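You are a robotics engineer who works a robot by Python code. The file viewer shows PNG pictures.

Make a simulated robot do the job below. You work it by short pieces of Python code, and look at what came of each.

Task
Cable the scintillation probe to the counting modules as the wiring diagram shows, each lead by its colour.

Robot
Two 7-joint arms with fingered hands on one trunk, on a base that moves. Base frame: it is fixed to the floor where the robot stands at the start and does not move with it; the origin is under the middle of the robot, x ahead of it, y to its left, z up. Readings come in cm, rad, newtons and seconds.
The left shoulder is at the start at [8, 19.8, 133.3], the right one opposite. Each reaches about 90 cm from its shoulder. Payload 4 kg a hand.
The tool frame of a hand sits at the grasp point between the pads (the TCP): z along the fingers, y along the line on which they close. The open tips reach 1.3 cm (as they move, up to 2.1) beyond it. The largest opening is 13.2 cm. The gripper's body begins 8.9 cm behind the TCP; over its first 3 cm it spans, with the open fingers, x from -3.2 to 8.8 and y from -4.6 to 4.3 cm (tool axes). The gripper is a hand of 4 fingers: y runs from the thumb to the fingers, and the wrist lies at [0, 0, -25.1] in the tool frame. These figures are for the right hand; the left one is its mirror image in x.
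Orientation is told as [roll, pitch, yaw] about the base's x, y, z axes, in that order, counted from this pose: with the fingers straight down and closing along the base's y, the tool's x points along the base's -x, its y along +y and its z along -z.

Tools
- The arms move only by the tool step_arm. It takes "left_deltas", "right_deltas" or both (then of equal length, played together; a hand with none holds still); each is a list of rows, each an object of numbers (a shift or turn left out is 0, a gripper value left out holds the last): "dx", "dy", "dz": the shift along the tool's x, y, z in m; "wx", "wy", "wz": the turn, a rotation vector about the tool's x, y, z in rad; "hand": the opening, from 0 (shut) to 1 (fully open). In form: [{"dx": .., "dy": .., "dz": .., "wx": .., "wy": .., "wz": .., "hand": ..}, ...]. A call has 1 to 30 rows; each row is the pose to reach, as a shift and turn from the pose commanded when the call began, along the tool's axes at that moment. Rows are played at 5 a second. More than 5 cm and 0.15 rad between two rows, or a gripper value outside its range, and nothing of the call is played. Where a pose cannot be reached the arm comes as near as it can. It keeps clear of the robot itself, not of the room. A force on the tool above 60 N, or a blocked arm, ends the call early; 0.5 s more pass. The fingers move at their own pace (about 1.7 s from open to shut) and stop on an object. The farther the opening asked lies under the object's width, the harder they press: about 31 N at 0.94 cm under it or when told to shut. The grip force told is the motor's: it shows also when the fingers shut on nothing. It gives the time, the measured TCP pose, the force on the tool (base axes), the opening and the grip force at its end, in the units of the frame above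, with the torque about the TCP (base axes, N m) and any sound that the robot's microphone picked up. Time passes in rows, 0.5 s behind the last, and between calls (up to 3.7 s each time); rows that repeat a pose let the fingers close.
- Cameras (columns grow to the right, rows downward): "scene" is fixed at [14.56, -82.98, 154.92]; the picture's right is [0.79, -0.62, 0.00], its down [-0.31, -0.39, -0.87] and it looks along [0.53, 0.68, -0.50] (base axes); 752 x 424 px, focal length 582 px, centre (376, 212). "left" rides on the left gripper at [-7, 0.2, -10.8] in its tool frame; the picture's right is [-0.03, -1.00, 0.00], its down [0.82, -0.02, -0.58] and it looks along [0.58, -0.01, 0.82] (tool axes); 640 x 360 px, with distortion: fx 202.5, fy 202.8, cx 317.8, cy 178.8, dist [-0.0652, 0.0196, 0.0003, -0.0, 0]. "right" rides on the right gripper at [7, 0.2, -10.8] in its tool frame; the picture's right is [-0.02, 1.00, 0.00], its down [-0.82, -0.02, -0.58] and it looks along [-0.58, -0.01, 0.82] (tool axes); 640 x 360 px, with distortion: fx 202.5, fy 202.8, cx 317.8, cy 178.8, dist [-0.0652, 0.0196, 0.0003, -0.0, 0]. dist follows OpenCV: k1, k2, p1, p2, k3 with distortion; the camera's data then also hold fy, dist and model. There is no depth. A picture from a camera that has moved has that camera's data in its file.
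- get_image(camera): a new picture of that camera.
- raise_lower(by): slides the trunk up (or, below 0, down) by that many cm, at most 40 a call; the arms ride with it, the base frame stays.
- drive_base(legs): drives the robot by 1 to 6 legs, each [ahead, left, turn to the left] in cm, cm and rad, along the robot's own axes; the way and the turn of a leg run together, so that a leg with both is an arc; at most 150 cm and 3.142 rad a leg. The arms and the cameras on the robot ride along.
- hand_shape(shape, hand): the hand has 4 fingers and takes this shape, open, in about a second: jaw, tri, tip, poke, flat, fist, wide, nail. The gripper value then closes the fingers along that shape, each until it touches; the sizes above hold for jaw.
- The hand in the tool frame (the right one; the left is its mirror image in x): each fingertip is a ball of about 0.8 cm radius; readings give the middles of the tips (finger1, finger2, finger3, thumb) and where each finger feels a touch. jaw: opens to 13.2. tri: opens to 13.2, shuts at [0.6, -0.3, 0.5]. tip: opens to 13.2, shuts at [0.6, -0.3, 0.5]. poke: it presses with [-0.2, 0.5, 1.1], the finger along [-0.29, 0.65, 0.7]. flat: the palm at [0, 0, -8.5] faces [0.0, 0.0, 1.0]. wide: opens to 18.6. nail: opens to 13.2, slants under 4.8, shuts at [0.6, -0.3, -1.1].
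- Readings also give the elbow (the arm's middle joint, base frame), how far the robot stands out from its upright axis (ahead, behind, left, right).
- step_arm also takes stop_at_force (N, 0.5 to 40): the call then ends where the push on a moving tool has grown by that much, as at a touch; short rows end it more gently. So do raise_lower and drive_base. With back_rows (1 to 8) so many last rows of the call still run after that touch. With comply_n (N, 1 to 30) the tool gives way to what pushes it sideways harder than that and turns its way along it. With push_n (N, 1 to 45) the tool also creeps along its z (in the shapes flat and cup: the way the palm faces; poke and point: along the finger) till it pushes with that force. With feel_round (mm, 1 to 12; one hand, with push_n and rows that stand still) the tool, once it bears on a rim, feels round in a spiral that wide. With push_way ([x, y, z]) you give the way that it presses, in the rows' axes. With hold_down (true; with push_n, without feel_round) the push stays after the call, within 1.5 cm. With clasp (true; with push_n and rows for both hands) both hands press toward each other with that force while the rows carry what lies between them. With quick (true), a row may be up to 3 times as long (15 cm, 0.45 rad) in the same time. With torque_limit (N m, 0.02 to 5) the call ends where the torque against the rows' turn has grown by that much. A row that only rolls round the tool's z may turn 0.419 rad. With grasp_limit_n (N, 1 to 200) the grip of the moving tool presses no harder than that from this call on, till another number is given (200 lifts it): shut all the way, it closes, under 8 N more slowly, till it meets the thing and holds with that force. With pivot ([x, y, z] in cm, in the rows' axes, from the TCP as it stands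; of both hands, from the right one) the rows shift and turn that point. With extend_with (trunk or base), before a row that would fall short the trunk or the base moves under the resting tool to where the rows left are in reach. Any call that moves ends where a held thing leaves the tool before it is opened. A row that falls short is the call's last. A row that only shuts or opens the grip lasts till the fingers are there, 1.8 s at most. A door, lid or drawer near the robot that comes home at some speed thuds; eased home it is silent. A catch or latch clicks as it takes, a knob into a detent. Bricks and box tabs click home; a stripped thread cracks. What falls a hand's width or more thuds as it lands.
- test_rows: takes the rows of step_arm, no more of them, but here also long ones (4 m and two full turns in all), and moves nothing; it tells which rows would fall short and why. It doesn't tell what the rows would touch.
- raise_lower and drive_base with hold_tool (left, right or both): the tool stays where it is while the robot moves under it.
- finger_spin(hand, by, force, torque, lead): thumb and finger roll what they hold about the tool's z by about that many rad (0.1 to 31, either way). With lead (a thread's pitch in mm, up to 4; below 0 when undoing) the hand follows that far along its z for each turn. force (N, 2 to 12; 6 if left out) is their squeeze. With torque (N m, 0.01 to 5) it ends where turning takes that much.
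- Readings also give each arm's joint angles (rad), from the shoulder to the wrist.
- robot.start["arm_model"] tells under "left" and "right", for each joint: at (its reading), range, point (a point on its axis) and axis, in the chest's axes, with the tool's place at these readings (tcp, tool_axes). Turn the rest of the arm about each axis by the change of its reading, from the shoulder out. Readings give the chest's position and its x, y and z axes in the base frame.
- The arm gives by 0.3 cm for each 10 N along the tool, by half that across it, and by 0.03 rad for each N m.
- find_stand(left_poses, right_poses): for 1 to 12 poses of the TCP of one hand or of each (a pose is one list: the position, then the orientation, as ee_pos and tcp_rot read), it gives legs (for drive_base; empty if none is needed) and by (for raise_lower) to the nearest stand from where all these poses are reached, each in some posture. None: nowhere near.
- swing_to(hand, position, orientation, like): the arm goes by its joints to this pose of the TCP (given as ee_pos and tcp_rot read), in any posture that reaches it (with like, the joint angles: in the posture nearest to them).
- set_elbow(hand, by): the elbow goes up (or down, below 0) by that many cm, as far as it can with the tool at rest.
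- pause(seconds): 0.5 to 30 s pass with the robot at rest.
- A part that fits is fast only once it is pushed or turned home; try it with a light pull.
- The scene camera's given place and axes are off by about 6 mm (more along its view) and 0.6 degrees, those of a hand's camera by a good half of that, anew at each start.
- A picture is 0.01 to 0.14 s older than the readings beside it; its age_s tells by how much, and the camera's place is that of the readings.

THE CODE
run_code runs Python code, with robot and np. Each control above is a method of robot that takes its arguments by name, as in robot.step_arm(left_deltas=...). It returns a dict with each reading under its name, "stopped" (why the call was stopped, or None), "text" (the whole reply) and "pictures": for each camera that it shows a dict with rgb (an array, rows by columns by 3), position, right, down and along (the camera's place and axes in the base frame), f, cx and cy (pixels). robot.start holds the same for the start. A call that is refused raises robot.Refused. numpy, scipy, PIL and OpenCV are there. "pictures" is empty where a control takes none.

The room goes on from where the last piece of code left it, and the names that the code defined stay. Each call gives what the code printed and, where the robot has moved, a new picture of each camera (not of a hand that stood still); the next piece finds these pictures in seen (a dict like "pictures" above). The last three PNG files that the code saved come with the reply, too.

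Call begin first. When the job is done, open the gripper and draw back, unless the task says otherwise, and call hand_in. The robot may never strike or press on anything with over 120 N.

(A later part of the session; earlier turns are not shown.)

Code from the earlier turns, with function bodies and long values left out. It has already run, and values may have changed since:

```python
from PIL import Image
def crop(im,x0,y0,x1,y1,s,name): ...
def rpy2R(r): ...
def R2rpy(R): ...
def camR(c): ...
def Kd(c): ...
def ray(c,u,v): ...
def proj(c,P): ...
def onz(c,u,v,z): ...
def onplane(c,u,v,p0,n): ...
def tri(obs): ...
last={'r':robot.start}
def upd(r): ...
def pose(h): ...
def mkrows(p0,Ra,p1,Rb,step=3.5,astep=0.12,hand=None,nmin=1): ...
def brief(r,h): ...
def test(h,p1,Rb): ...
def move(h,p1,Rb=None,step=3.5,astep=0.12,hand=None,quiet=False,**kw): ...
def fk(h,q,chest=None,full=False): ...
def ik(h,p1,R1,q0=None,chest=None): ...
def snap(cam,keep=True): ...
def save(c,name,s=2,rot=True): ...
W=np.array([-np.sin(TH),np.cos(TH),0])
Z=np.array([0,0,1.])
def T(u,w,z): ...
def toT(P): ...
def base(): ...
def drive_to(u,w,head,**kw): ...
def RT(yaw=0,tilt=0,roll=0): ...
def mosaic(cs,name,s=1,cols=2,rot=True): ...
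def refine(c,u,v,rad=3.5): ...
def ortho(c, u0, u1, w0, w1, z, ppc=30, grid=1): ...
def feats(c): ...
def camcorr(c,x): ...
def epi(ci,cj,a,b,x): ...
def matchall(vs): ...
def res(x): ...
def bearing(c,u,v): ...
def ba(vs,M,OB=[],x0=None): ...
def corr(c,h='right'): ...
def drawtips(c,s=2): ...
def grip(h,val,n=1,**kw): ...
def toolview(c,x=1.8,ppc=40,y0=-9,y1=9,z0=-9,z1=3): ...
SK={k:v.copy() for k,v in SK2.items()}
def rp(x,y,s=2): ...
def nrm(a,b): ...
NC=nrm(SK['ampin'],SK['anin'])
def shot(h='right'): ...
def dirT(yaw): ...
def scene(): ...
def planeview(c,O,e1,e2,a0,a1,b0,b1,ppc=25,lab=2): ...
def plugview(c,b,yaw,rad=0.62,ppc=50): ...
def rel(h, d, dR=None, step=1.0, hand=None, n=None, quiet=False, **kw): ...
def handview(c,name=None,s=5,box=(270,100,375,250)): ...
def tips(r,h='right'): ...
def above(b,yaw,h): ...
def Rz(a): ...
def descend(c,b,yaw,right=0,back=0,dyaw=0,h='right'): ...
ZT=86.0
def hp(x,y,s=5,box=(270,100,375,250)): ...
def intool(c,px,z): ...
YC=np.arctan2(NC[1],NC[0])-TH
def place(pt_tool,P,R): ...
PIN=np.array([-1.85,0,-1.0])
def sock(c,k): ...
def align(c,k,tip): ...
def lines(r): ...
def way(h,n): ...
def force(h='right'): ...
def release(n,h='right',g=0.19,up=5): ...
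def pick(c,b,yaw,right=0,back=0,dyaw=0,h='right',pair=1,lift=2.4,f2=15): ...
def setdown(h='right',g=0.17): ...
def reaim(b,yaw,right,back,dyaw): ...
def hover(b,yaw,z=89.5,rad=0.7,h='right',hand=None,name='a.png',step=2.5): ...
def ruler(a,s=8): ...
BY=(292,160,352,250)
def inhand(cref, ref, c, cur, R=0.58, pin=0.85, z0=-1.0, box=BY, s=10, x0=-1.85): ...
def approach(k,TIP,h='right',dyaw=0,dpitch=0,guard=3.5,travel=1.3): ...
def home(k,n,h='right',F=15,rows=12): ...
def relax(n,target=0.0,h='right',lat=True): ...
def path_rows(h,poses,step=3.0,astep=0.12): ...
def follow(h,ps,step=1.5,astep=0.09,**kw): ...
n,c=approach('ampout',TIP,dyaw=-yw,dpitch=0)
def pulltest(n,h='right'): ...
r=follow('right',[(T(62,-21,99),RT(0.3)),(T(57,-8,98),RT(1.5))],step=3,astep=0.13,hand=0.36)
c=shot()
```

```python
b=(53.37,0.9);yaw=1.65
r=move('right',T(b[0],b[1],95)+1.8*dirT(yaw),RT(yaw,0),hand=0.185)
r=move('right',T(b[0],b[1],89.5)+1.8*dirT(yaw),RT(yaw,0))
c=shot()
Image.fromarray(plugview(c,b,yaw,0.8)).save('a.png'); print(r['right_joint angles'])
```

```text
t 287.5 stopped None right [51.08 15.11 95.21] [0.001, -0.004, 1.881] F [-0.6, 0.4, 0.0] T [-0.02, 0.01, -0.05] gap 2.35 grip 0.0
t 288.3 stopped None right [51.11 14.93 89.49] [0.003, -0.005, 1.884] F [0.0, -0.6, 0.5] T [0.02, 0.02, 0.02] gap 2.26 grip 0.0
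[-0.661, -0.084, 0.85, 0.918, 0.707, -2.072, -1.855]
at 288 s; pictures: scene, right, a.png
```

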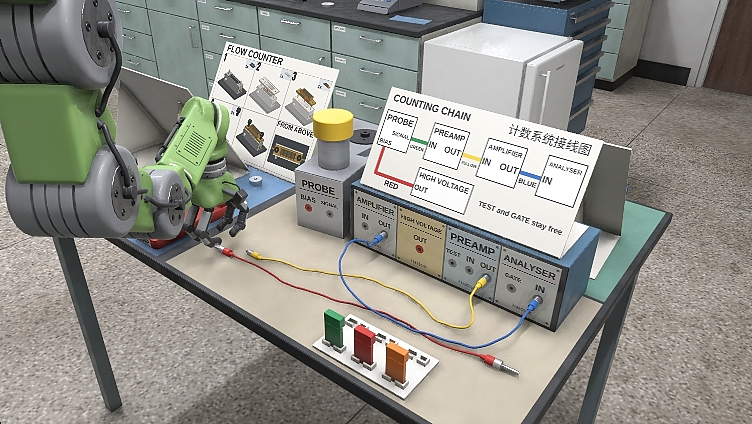

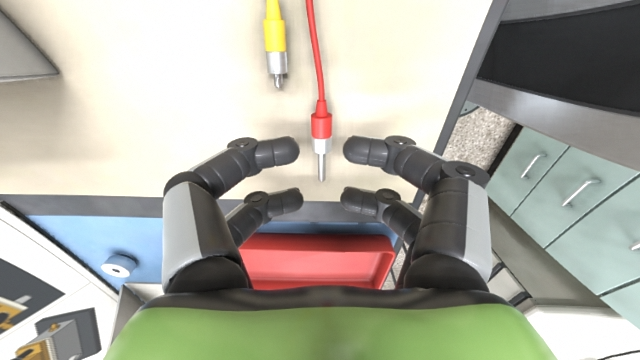

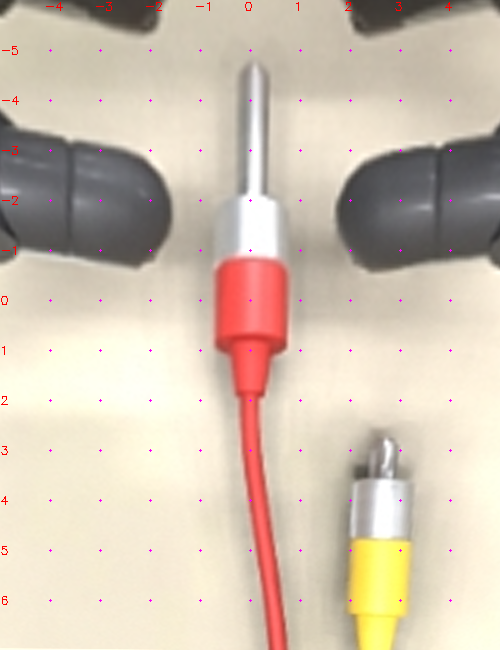

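```python
_,c=pick(c,b,yaw,0.03,0.0,-0.01,pair=-1,f2=10,lift=1.6)
Image.open('a.png').save('b.png')
b=(49.3,0.3);yaw=1.68
r=move('right',T(b[0],b[1],87.3)+1.8*dirT(yaw),RT(yaw,0),step=1.0)
setdown(g=0.2)
b=(56.35,-4.5);yaw=1.6
r=rel('right',2*Z,quiet=True)
c=hover(b,yaw,hand=0.17)
```

```text
down 85.85
gap 2.26 grip 0.0 tips [[1.8, 2.0, -1.04], [-1.77, 2.0, -1.09], [-1.79, -1.99, -1.11], [1.84, -1.98, -1.07]] touch [None, None, None, [1.56, -1.5, -0.28]] F [-0.3, 0.4, 0.0]
shut 85.7
gap 0.97 grip 5.3 tips [[1.81, 1.33, -1.16], [-1.85, 0.89, -1.2], [-1.79, -0.94, -1.12], [1.89, -1.41, -1.24]] touch [[1.8, 0.71, -1.2], [-1.88, 0.34, -1.19], [-1.87, -0.49, -1.08], [1.86, -0.94, -0.89]] F [0.0, 0.5, 2.3]
gap 0.92 grip 5.2 tips [[1.78, 1.31, -1.08], [-1.85, 0.89, -1.2], [-1.79, -0.94, -1.12], [1.93, -1.38, -1.09]] touch [[1.81, 0.72, -1.22], [-1.74, 0.28, -1.12], [-1.81, -0.37, -1.04], [1.91, -0.8, -1.06]] F [-0.1, -0.7, -0.1]
gap 0.85 grip 9.8 tips [[1.85, 1.2, -1.18], [-1.75, 0.83, -1.32], [-1.79, -0.94, -1.12], [1.98, -1.39, -1.22]] touch [[1.8, 0.7, -1.25], [-1.97, 0.31, -1.15], [-1.86, -0.23, -1.24], [1.94, -0.74, -1.11]] F [0.4, -0.3, 0.2]
t 295.9 stopped None right [47.16 13.61 87.31] [0.004, -0.004, 1.913] F [0.7, 1.0, -0.8] T [0.02, -0.04, -0.02] gap 0.84 grip 10.1
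   > right_touch: [[1.75, 0.72, -1.27], [-1.87, 0.39, -1.24], [-1.89, -0.21, -1.18], [1.91, -0.81, -1.11]]
down 85.6
gap 0.88 grip 9.6 tips [[1.85, 1.2, -1.18], [-1.86, 0.88, -1.12], [-1.79, -0.94, -1.12], [1.78, -1.32, -1.17]] touch [[1.81, 0.73, -1.29], [-1.88, 0.33, -1.13], [-1.81, -0.27, -1.2], [1.81, -0.79, -1.23]] F [0.4, 0.2, 0.1]
gap 2.68 grip 0.0 tips [[1.77, 2.14, -1.05], [-1.79, 2.06, -1.11], [-1.8, -2.23, -1.07], [1.87, -2.07, -1.07]] touch [None, [-1.9, 1.7, -0.27], [-1.72, -1.66, -0.23], [1.79, -2.11, -0.33]] F [0.0, 0.1, 2.8]
t 303.9 stopped None right [56.42  6.8  89.47] [0.003, 0.0, 1.837] F [0.1, -0.9, 0.1] T [0.01, 0.02, 0.04] gap 2.27 grip 0.1
at 304 s; pictures: scene, right, b.png, a.png
```

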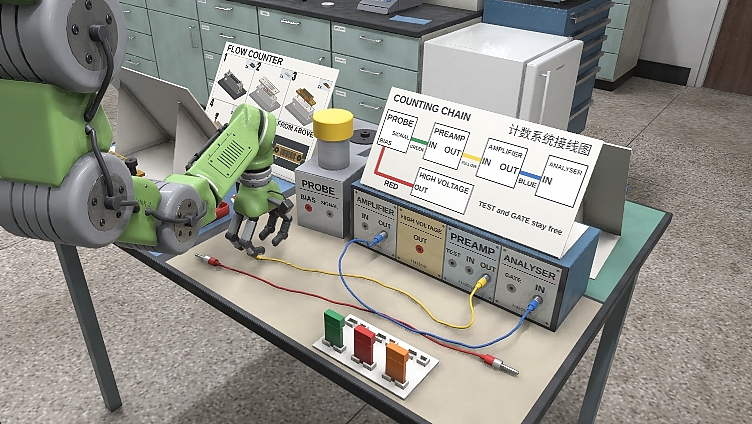

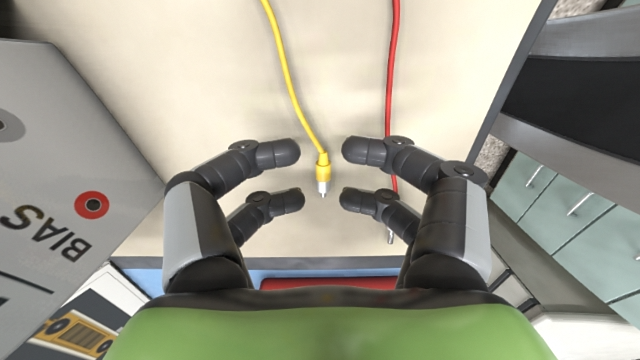

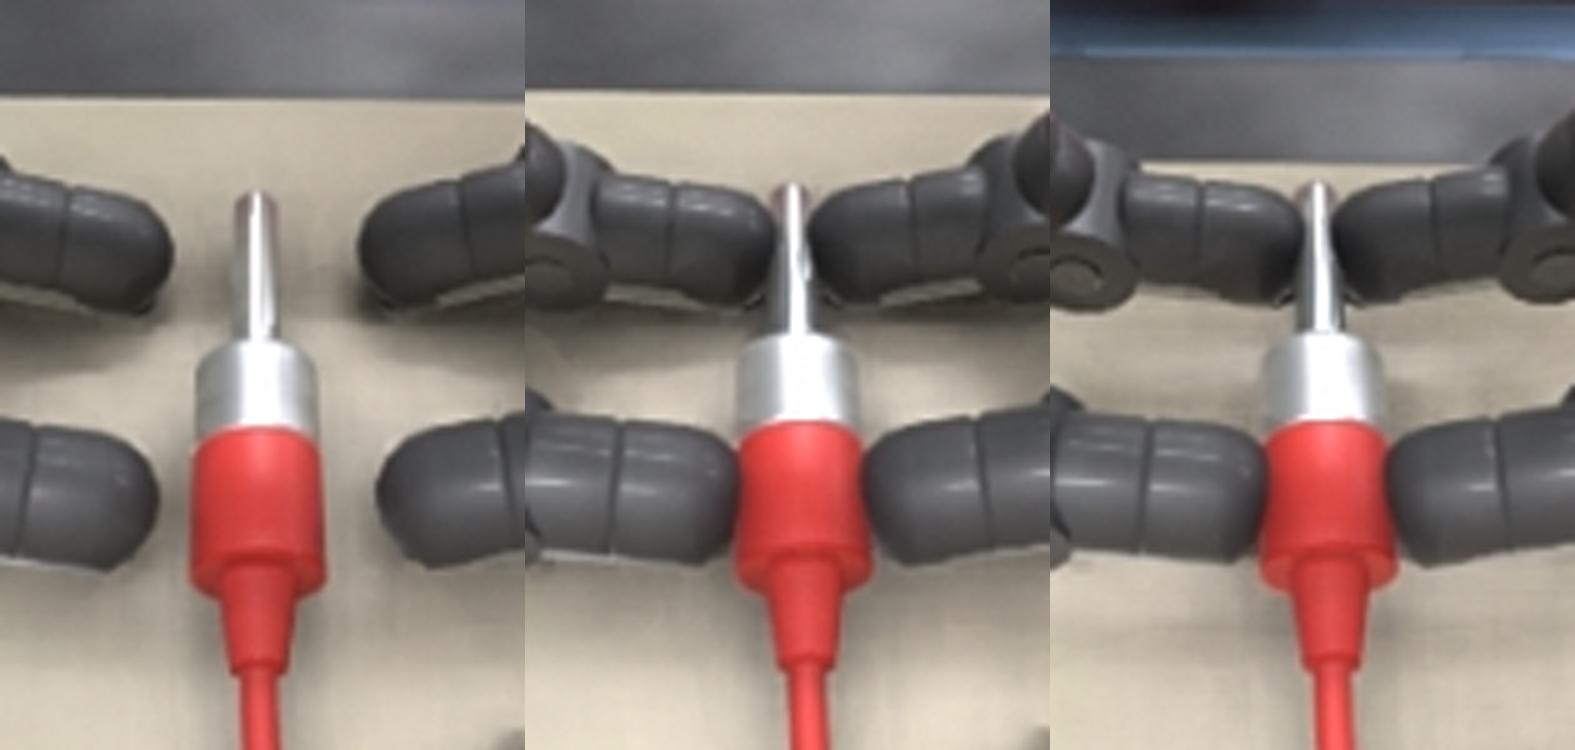

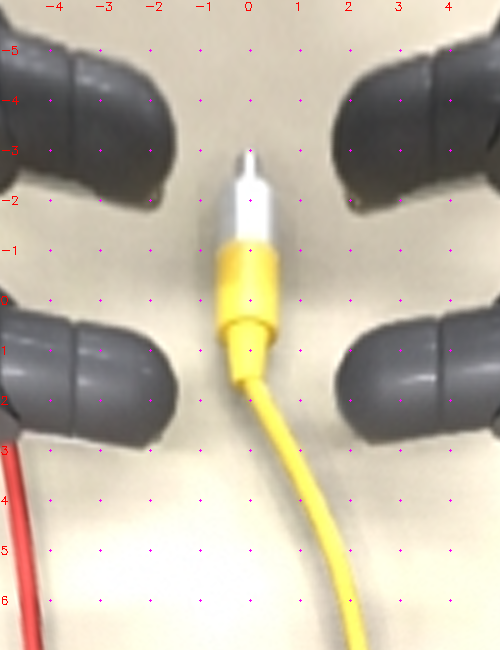

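```python
r=grip('right',0.255,2); tips(r)
cA,c=pick(c,b,yaw,-0.06,0.08,0.0,f2=15)
```

```text
gap 3.13 grip 0.1 tips [[1.77, 2.55, -1.04], [-1.79, 2.47, -1.13], [-1.78, -2.52, -1.03], [1.83, -2.44, -1.14]] touch None F [0.1, -0.3, 0.8]
down 85.77
gap 3.13 grip 0.0 tips [[1.77, 2.55, -1.04], [-1.79, 2.47, -1.13], [-1.76, -2.53, -1.04], [1.75, -2.48, -1.13]] touch None F [0.1, -0.5, 1.3]
shut 85.77
gap 0.29 grip 5.3 tips [[1.78, 0.6, -0.99], [-1.89, 1.12, -1.1], [-1.76, -1.26, -1.1], [1.79, -0.9, -1.15]] touch [None, [-1.94, 0.62, -1.18], [-1.85, -0.64, -1.01], None] F [0.4, -0.3, 1.2]
gap 0.3 grip 4.8 tips [[1.78, 0.6, -0.99], [-1.89, 1.12, -1.1], [-1.76, -1.26, -1.1], [1.79, -0.9, -1.15]] touch [None, [-1.9, 0.66, -1.05], [-1.83, -0.63, -0.9], None] F [-0.8, 1.5, -0.6]
gap 0.09 grip 15.0 tips [[1.88, 0.29, -1.19], [-1.79, 1.11, -1.23], [-1.82, -1.12, -1.1], [1.87, -0.56, -1.26]] touch [None, [-1.92, 0.52, -0.93], [-1.9, -0.62, -0.99], None] F [-0.7, -0.6, 0.1]
at 312 s; pictures: scene, right, a.png
```

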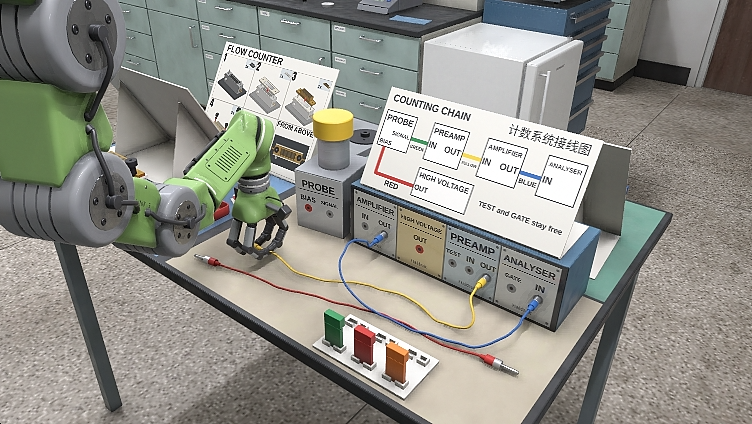

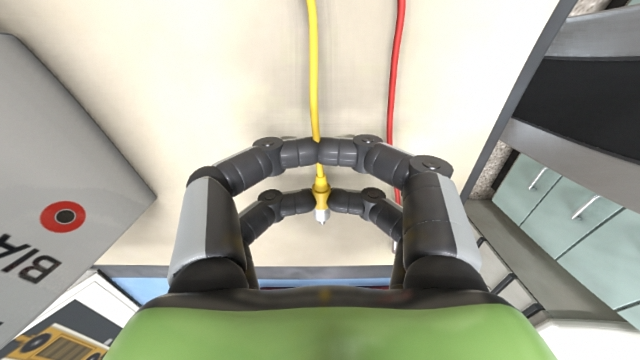

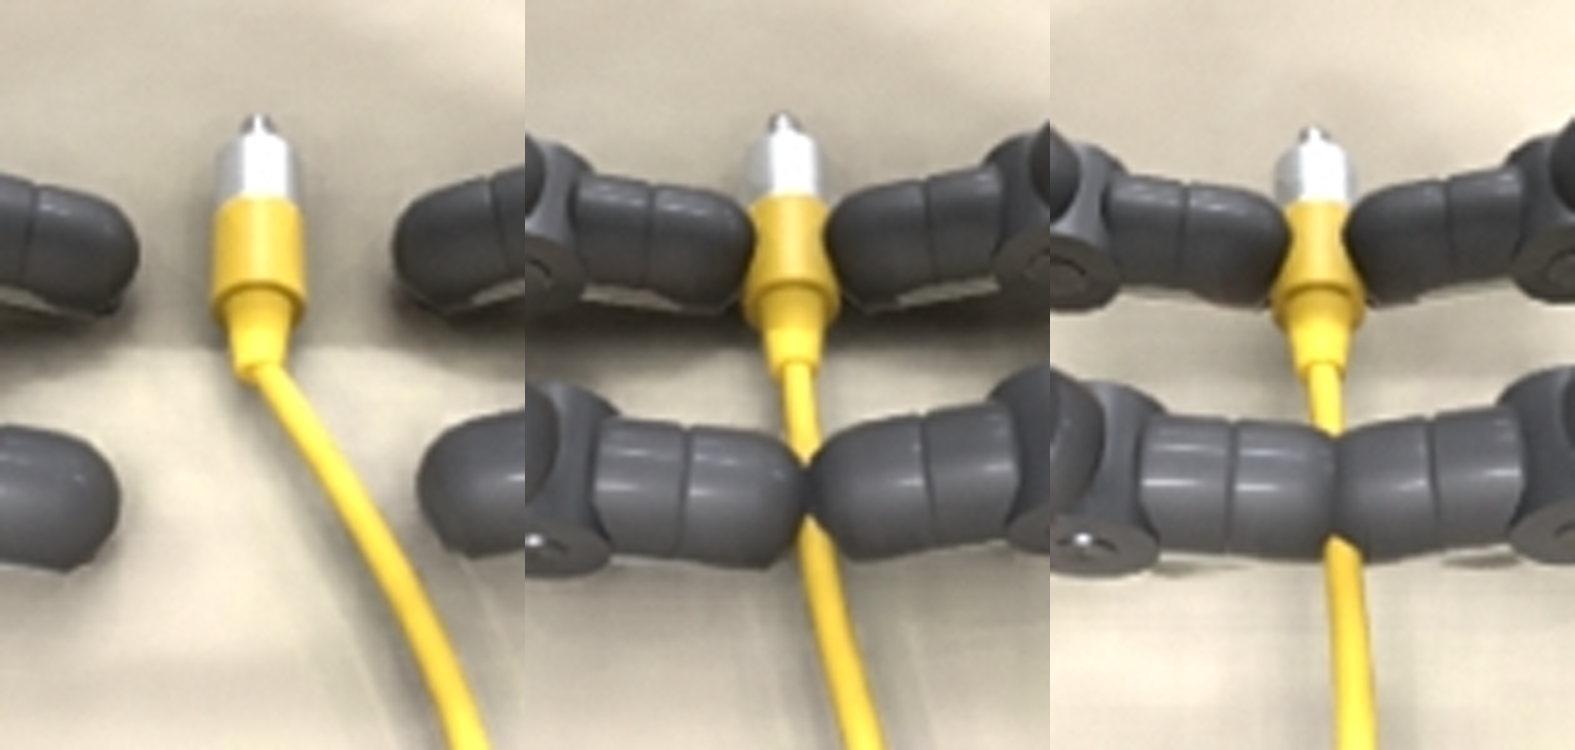

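```python
r=grip('right',0.0,2,grasp_limit_n=22)
Rf=RT(YC,0.08,-0.08)
ps=[(place(PIN,T(*p_),RT(y)),RT(y)) for p_,y in [((58,-7,93),1.4),((62,-12,93.5),0.8),((66,-16.5,93),0.2)]]+[(place(PIN,SK['ampin']-4.5*NC,Rf),Rf)]
r=follow('right',ps); tips(r)
c=shot(); Image.fromarray(np.hstack([handview(cA,None,10,BY),handview(c,None,10,BY)])).save('a.png')
```

```text
t 322.1 stopped None right [70.   -3.2  90.38] [-0.085, -0.074, 0.253] F [-0.6, 0.4, 0.2] T [0.02, 0.01, 0.01] gap 0.02 grip 21.9
   > right_touch: [-, [-2.0, 0.48, -0.76], [-1.92, -0.62, -0.81], -]
gap 0.02 grip 21.9 tips [[1.73, 0.27, -1.17], [-1.81, 1.04, -1.18], [-1.75, -1.03, -1.15], [1.87, -0.56, -1.26]] touch [None, [-2.0, 0.48, -0.76], [-1.92, -0.62, -0.81], None] F [-0.6, 0.4, 0.2]
at 322 s; pictures: scene, right, a.png
```

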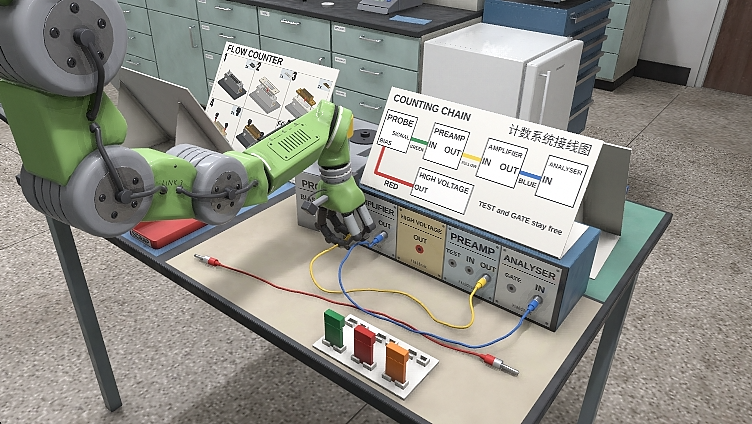

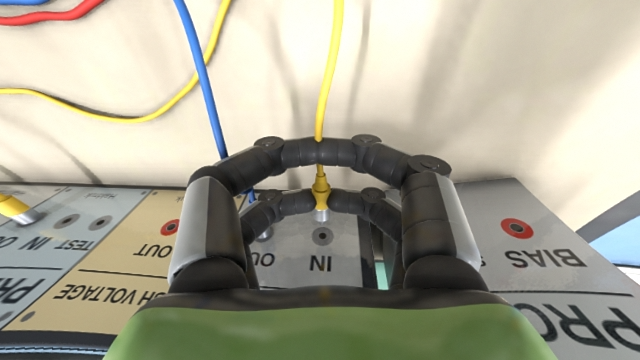

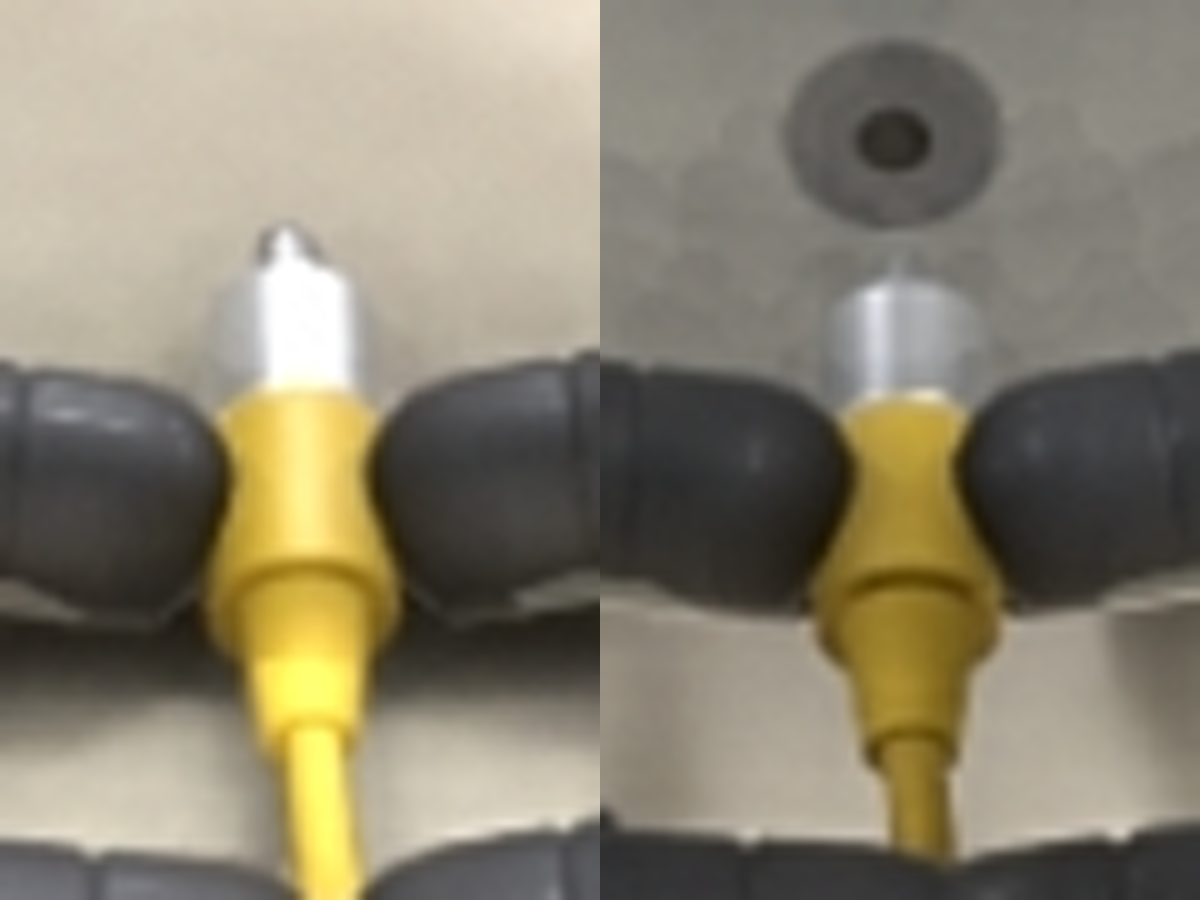

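```python
TIP,dl,yw=inhand(cA,[(291,260),(296,388),(304,562),(312,720)],c,[(304,279),(305,400),(309,573),(314,730)])
TIP=TIP+np.array([-0.1,0,0.1])
n,c=approach('ampin',TIP,dyaw=0.0,dpitch=-0.02); print('torque',toT(last['r']['right_wrist_torque']))
```

```text
ref x [-3.64 -2.41 -0.94  0.05] slip -0.14 pitch(up) -0.037 y -0.05 yaw(left) 0.003 tip [-4.36 -0.04 -0.91] res [ 0.08  0.12 -0.09 -0.22 -0.07  0.07  0.08  0.02]
socket [ 73.49 -19.03  91.45] vs map [-0.    0.1   0.03] | tip->socket ahead 1.76 left -0.00 up -0.13 tcp diff [0.02 0.25 0.05]
socket [ 73.49 -19.08  91.27] vs map [-0.    0.05 -0.15] | tip->socket ahead 0.88 left 0.00 up -0.24 tcp diff [-0.08  0.12 -0.02]
  >> stopped in row 7 (right hand): the force on the tool changed by as much as was asked; the commanded pose now lies on the row's line, as far along as the tool got
gap 0.02 grip 21.7 tips [[1.73, 0.27, -1.17], [-1.83, 1.14, -1.21], [-1.75, -1.03, -1.15], [1.87, -0.56, -1.26]] touch [None, [-1.93, 0.53, -0.87], [-1.88, -0.65, -0.78], None] F [-1.0, 0.3, -0.2]
tip rel socket [ 0.09  0.09 -0.02] depth 0.09
torque [-0.   -0.01  0.  ]
at 330 s; pictures: scene, right, a.png
```

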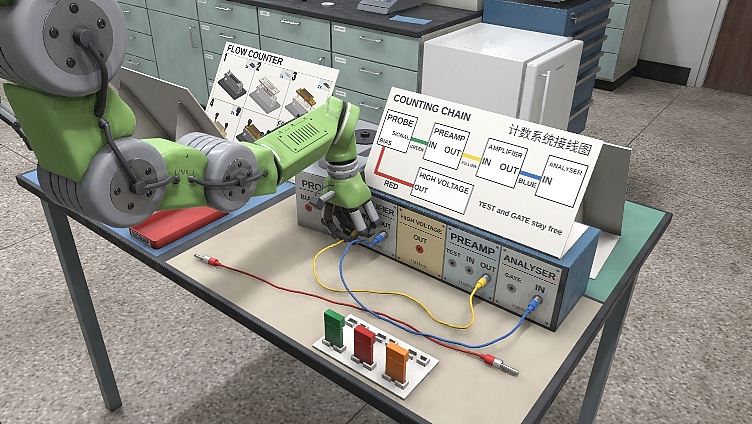

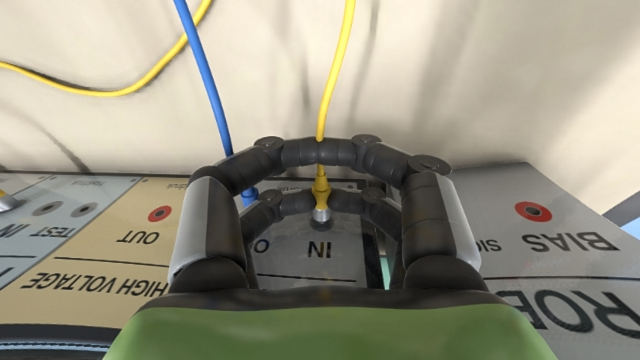

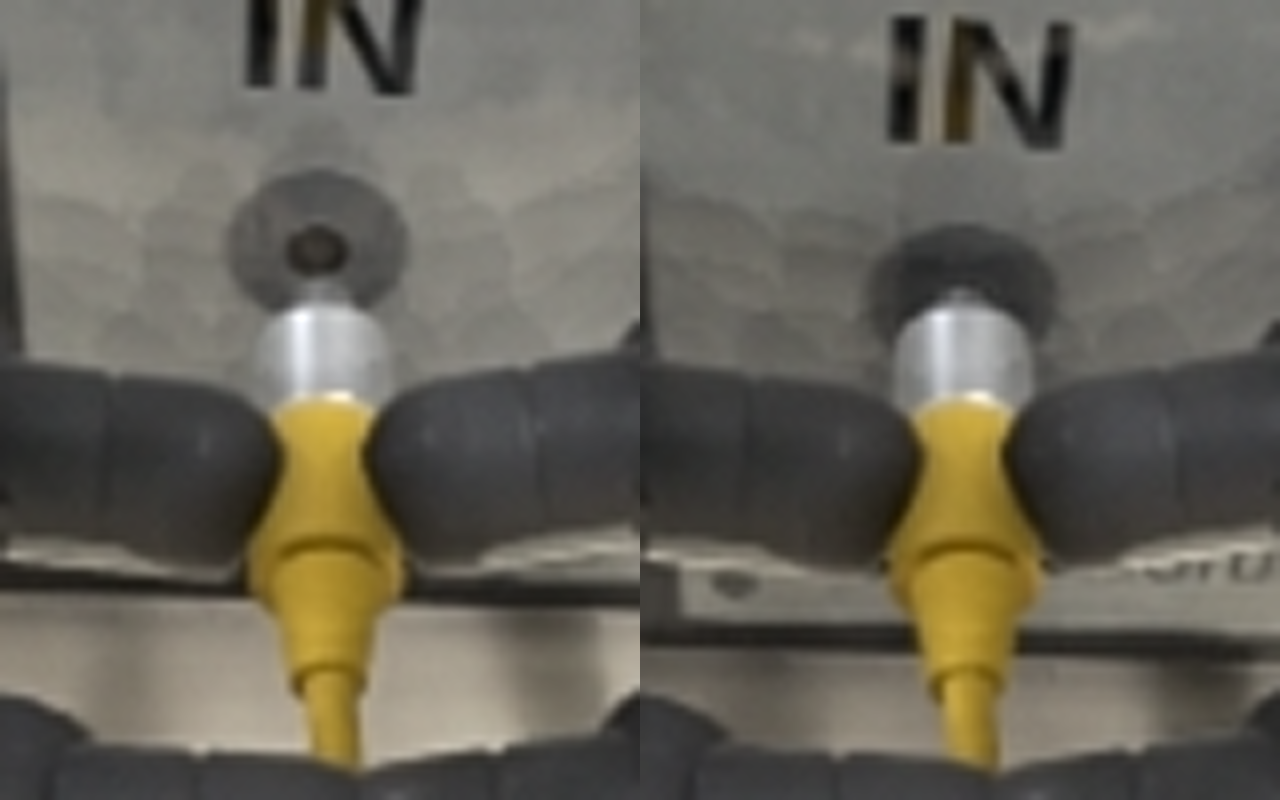

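```python
r=grip('right',0.0,1,grasp_limit_n=25)
ok=home('ampin',n,F=15,rows=10); print(ok,'torque',toT(last['r']['right_wrist_torque']),toT(last['r']['right_contact_force']))
```

```text
gap 0.02 grip 25.2 tips [[1.73, 0.27, -1.17], [-1.83, 1.14, -1.21], [-1.82, -1.02, -1.25], [1.82, -0.41, -1.16]] touch [None, [-1.78, 0.55, -0.9], [-1.78, -0.51, -0.99], None] F [-13.0, -4.1, 2.1]
tip rel socket [ 0.44  0.08 -0.01] depth 0.44
False torque [-0.03 -0.21 -0.02] [-13.6   -0.96   2.1 ]
at 333 s; pictures: scene, right, b.png
```

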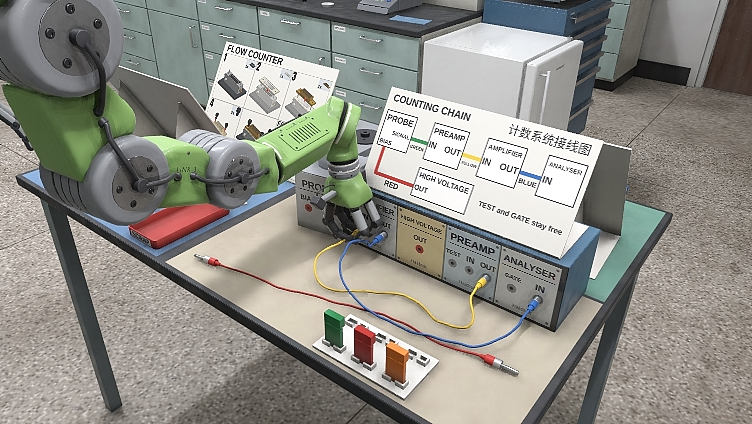

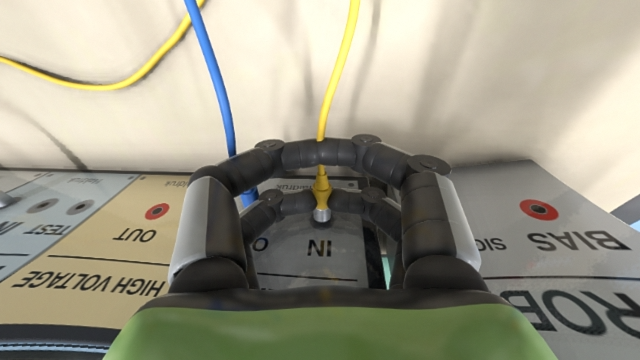

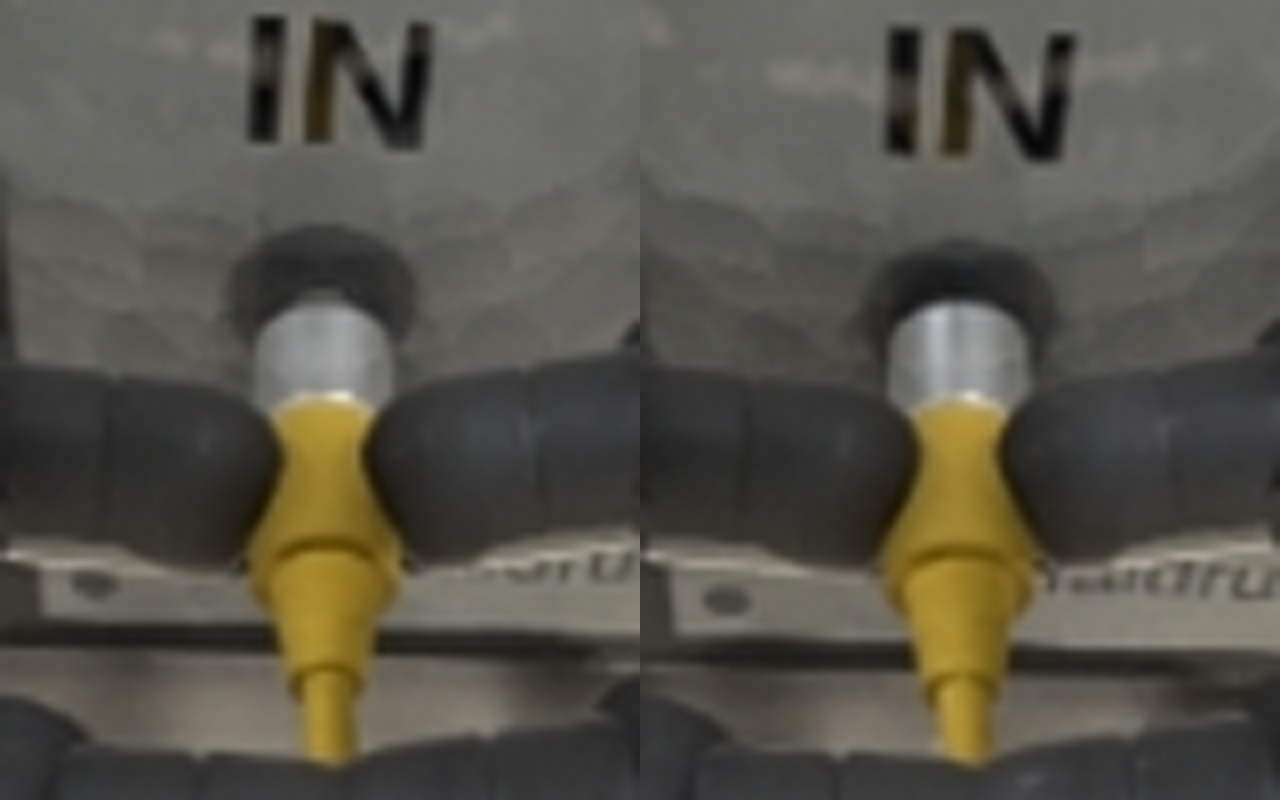

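```python
r=rel('right',0.13*Z-0.15*n,quiet=True); lines(r)
ok=home('ampin',n,F=17,rows=10); print(ok,'torque',toT(last['r']['right_wrist_torque']),toT(last['r']['right_contact_force']))
```

```text
>> heard: snap
gap 0.02 grip 24.6 tips [[1.73, 0.27, -1.17], [-1.83, 1.14, -1.21], [-1.82, -1.02, -1.25], [1.82, -0.41, -1.16]] touch [None, [-1.88, 0.55, -0.86], [-1.98, -0.47, -0.97], None] F [-16.8, -4.4, 1.8]
tip rel socket [ 0.83 -0.04  0.04] depth 0.82
True torque [-0.02 -0.17  0.  ] [-17.36  -0.37   1.8 ]
at 336 s; pictures: scene, right, b.png
```

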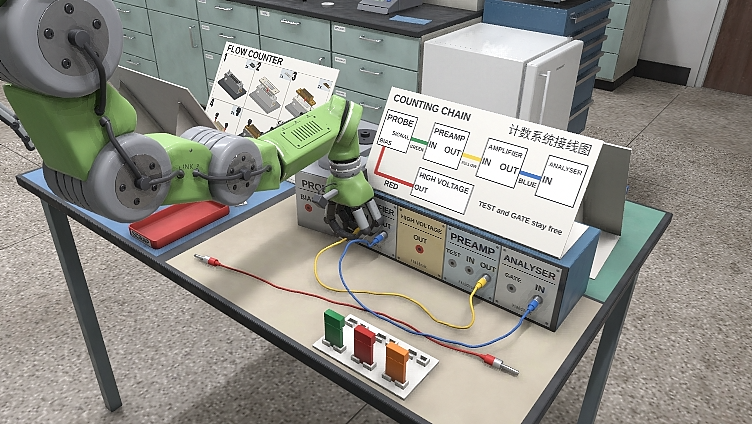

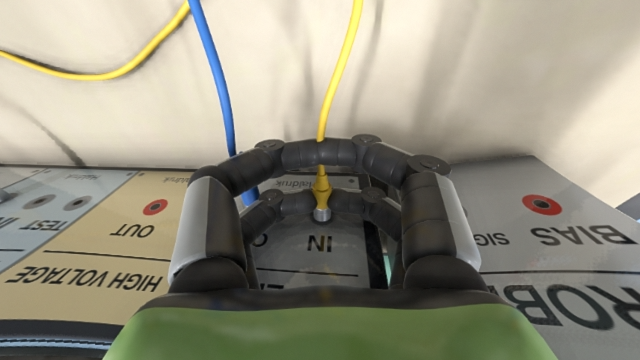

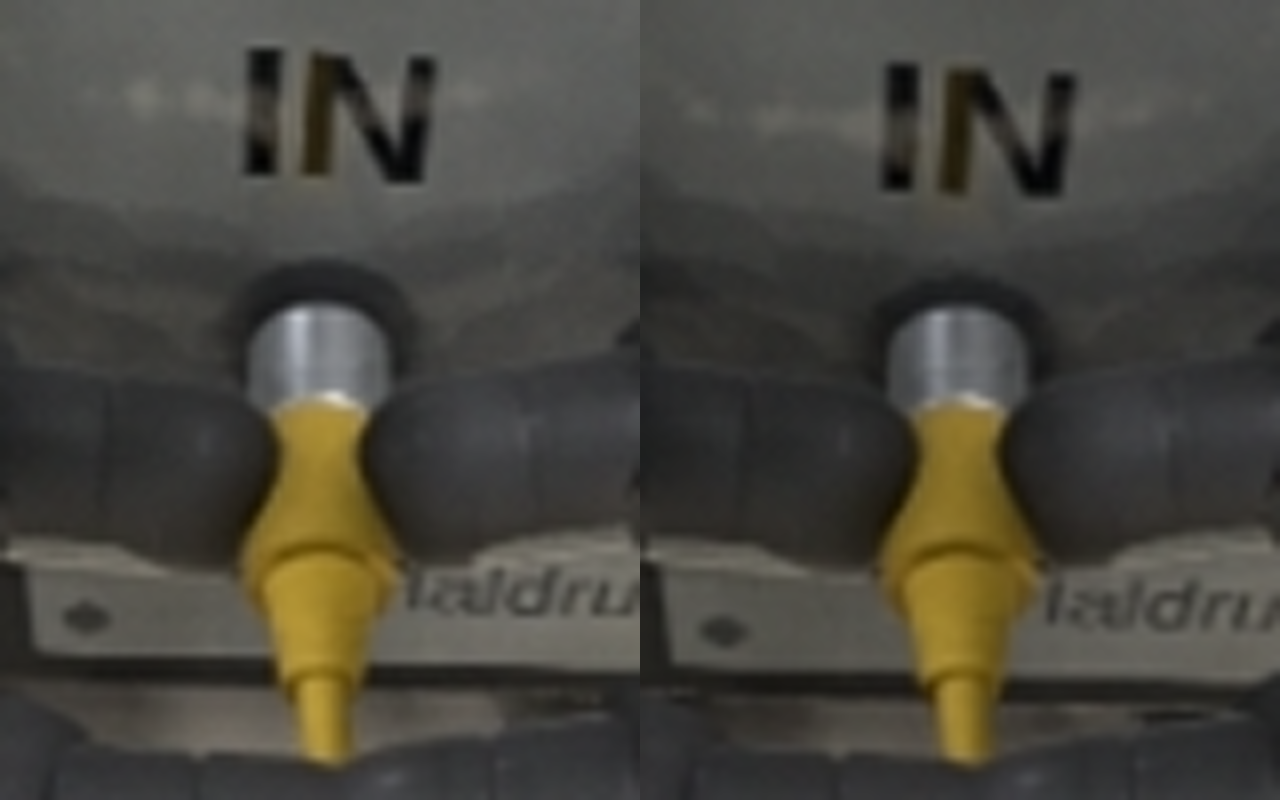

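```python
pulltest(n)
def release2(n,h='right',g=0.14,side=0.0,up=None):
    r=grip(h,g,3); lines(r); tips(r,h); c0=shot(h)
    upv=-pose(h)[1][:,2] if up is None else up
    r=rel(h,-0.2*n+1.2*upv,step=0.4,quiet=True,stop_at_force=3); lines(r); tips(r,h); c1=shot(h)
    if not r['stopped']:
        r=rel(h,-0.8*n+5*upv+side*W,step=0.7,quiet=True,stop_at_force=3); lines(r); tips(r,h)
    c=shot(h)
    Image.fromarray(np.hstack([handview(k,None,3,(230,60,410,280)) for k in (c0,c1,c)])).save('a.png')
release2(n)
```

```text
F [-18.13  -1.01   0.7 ]
  F [-8.8  -0.67  0.4 ]
  F [-3.12 -0.59 -1.1 ]
  F [-0.12 -2.23 -0.9 ]
  F [ 1.03 -1.28 -0.4 ]
  F [ 1.63 -0.49 -0.7 ]
  F [ 3.15  0.27 -1.1 ]
  F [ 3.41  0.52 -1.3 ]
  F [ 0.34 -0.29 -1.  ]
  F [-4.32  0.42  1.1 ]
  F [-1.1  -1.18 -0.2 ]
gap 1.91 grip 0.1 tips [[1.81, 1.64, -1.08], [-1.78, 1.72, -1.12], [-1.81, -1.71, -1.09], [1.81, -1.68, -1.18]] touch None F [-0.5, 0.3, 0.8]
gap 1.91 grip 0.2 tips [[1.81, 1.64, -1.08], [-1.78, 1.72, -1.12], [-1.81, -1.71, -1.09], [1.81, -1.68, -1.18]] touch None F [1.4, -0.7, -0.1]
gap 1.91 grip 0.1 tips [[1.81, 1.64, -1.08], [-1.78, 1.72, -1.12], [-1.81, -1.71, -1.09], [1.81, -1.68, -1.18]] touch None F [0.6, 0.3, -0.4]
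at 351 s; pictures: scene, right, b.png, a.png
```

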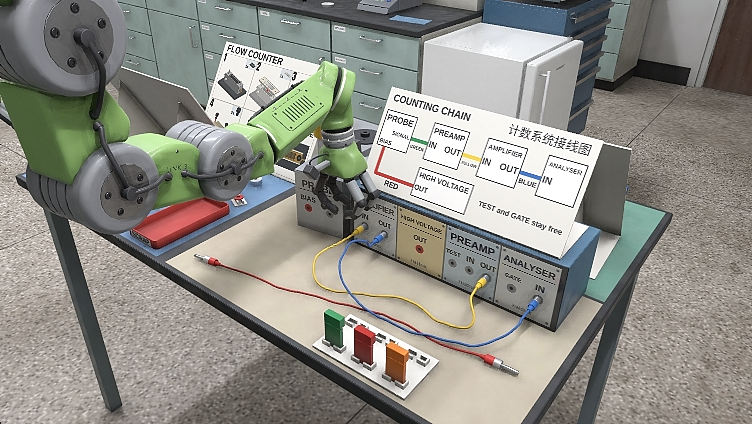

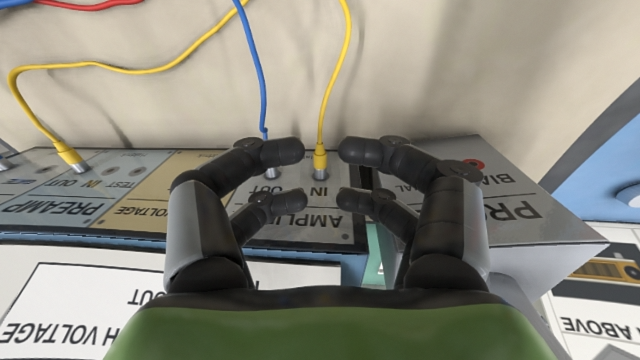

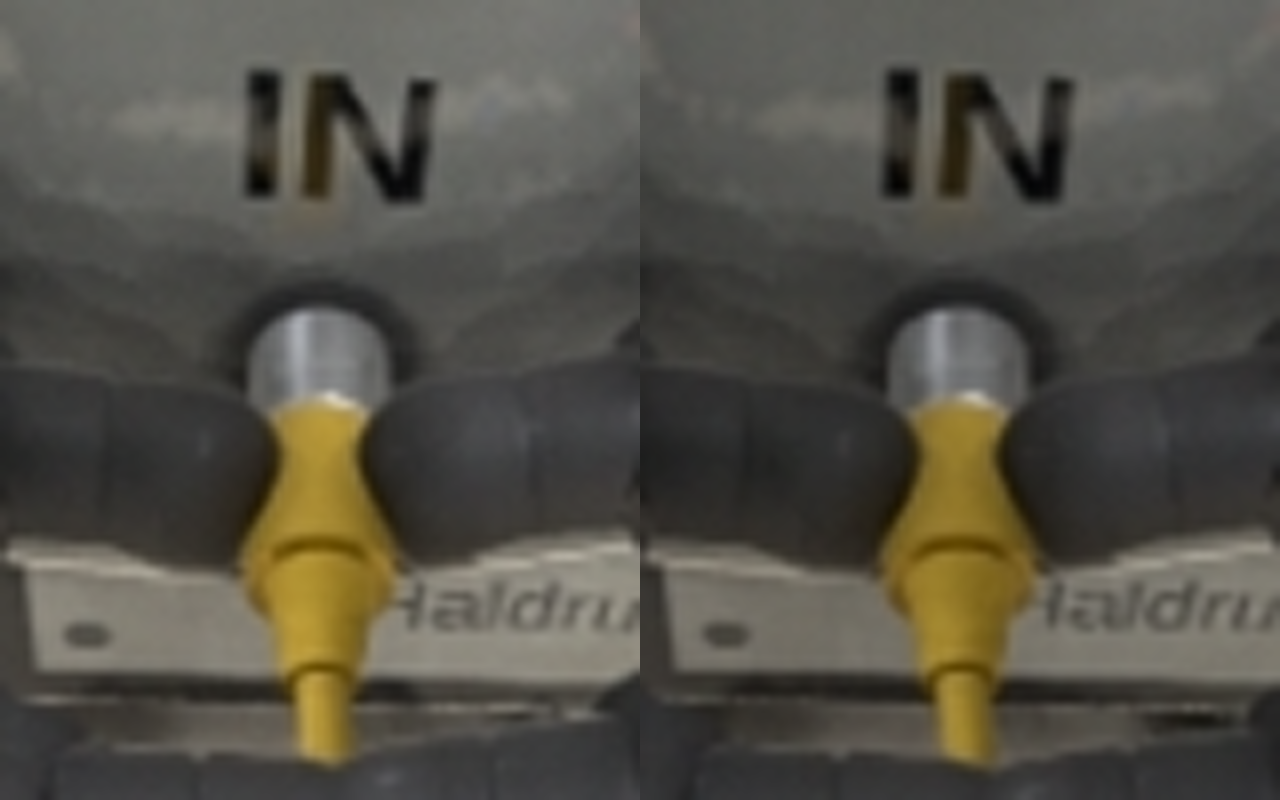

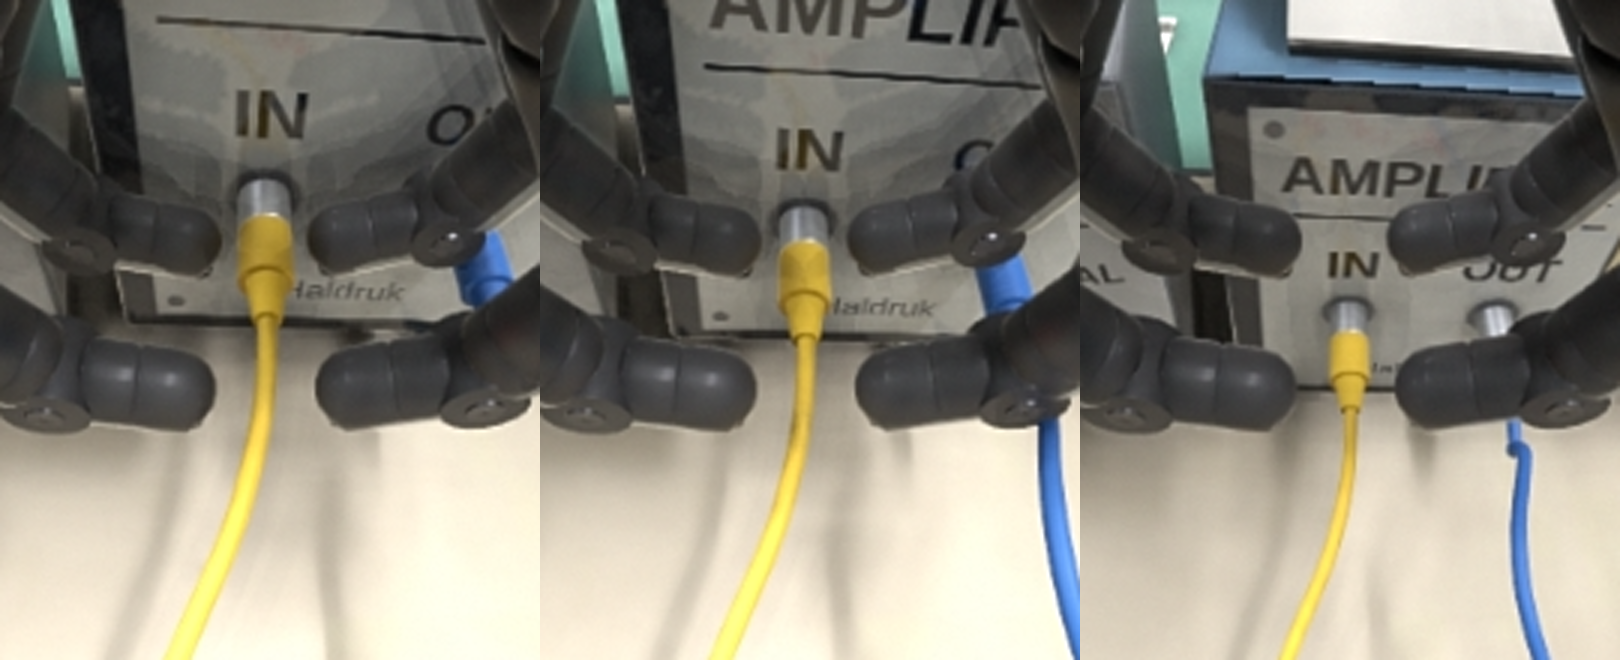

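```python
r=follow('right',[(T(62,-22,101),RT(0.0)),(T(58,-32,106),RT(-0.2))],step=3,astep=0.13,hand=0.36)
r=drive_to(11,-14,0)
r=move('right',T(62,-44,104),RT(-0.3,0),hand=0.6)
c=shot()
Image.fromarray(ortho(c,44,76,-68,-8,ZT+0.4,24,2)).save('a.png')
```

```text
t 354.0 stopped None right [ 63.74 -17.49 106.11] [0.002, 0.002, 0.033] F [-0.5, 0.5, 0.1] T [0.0, 0.01, -0.01] gap 4.81 grip 0.2
base [ 10.76 -13.78] head 0.003 stopped None t 355.8
t 357.2 stopped None right [ 70.58 -27.86 104.06] [-0.006, 0.004, -0.064] F [-0.6, 0.1, 0.1] T [0.0, -0.01, 0.03] gap 7.91 grip 0.0
at 357 s; pictures: scene, right, left, a.png
```

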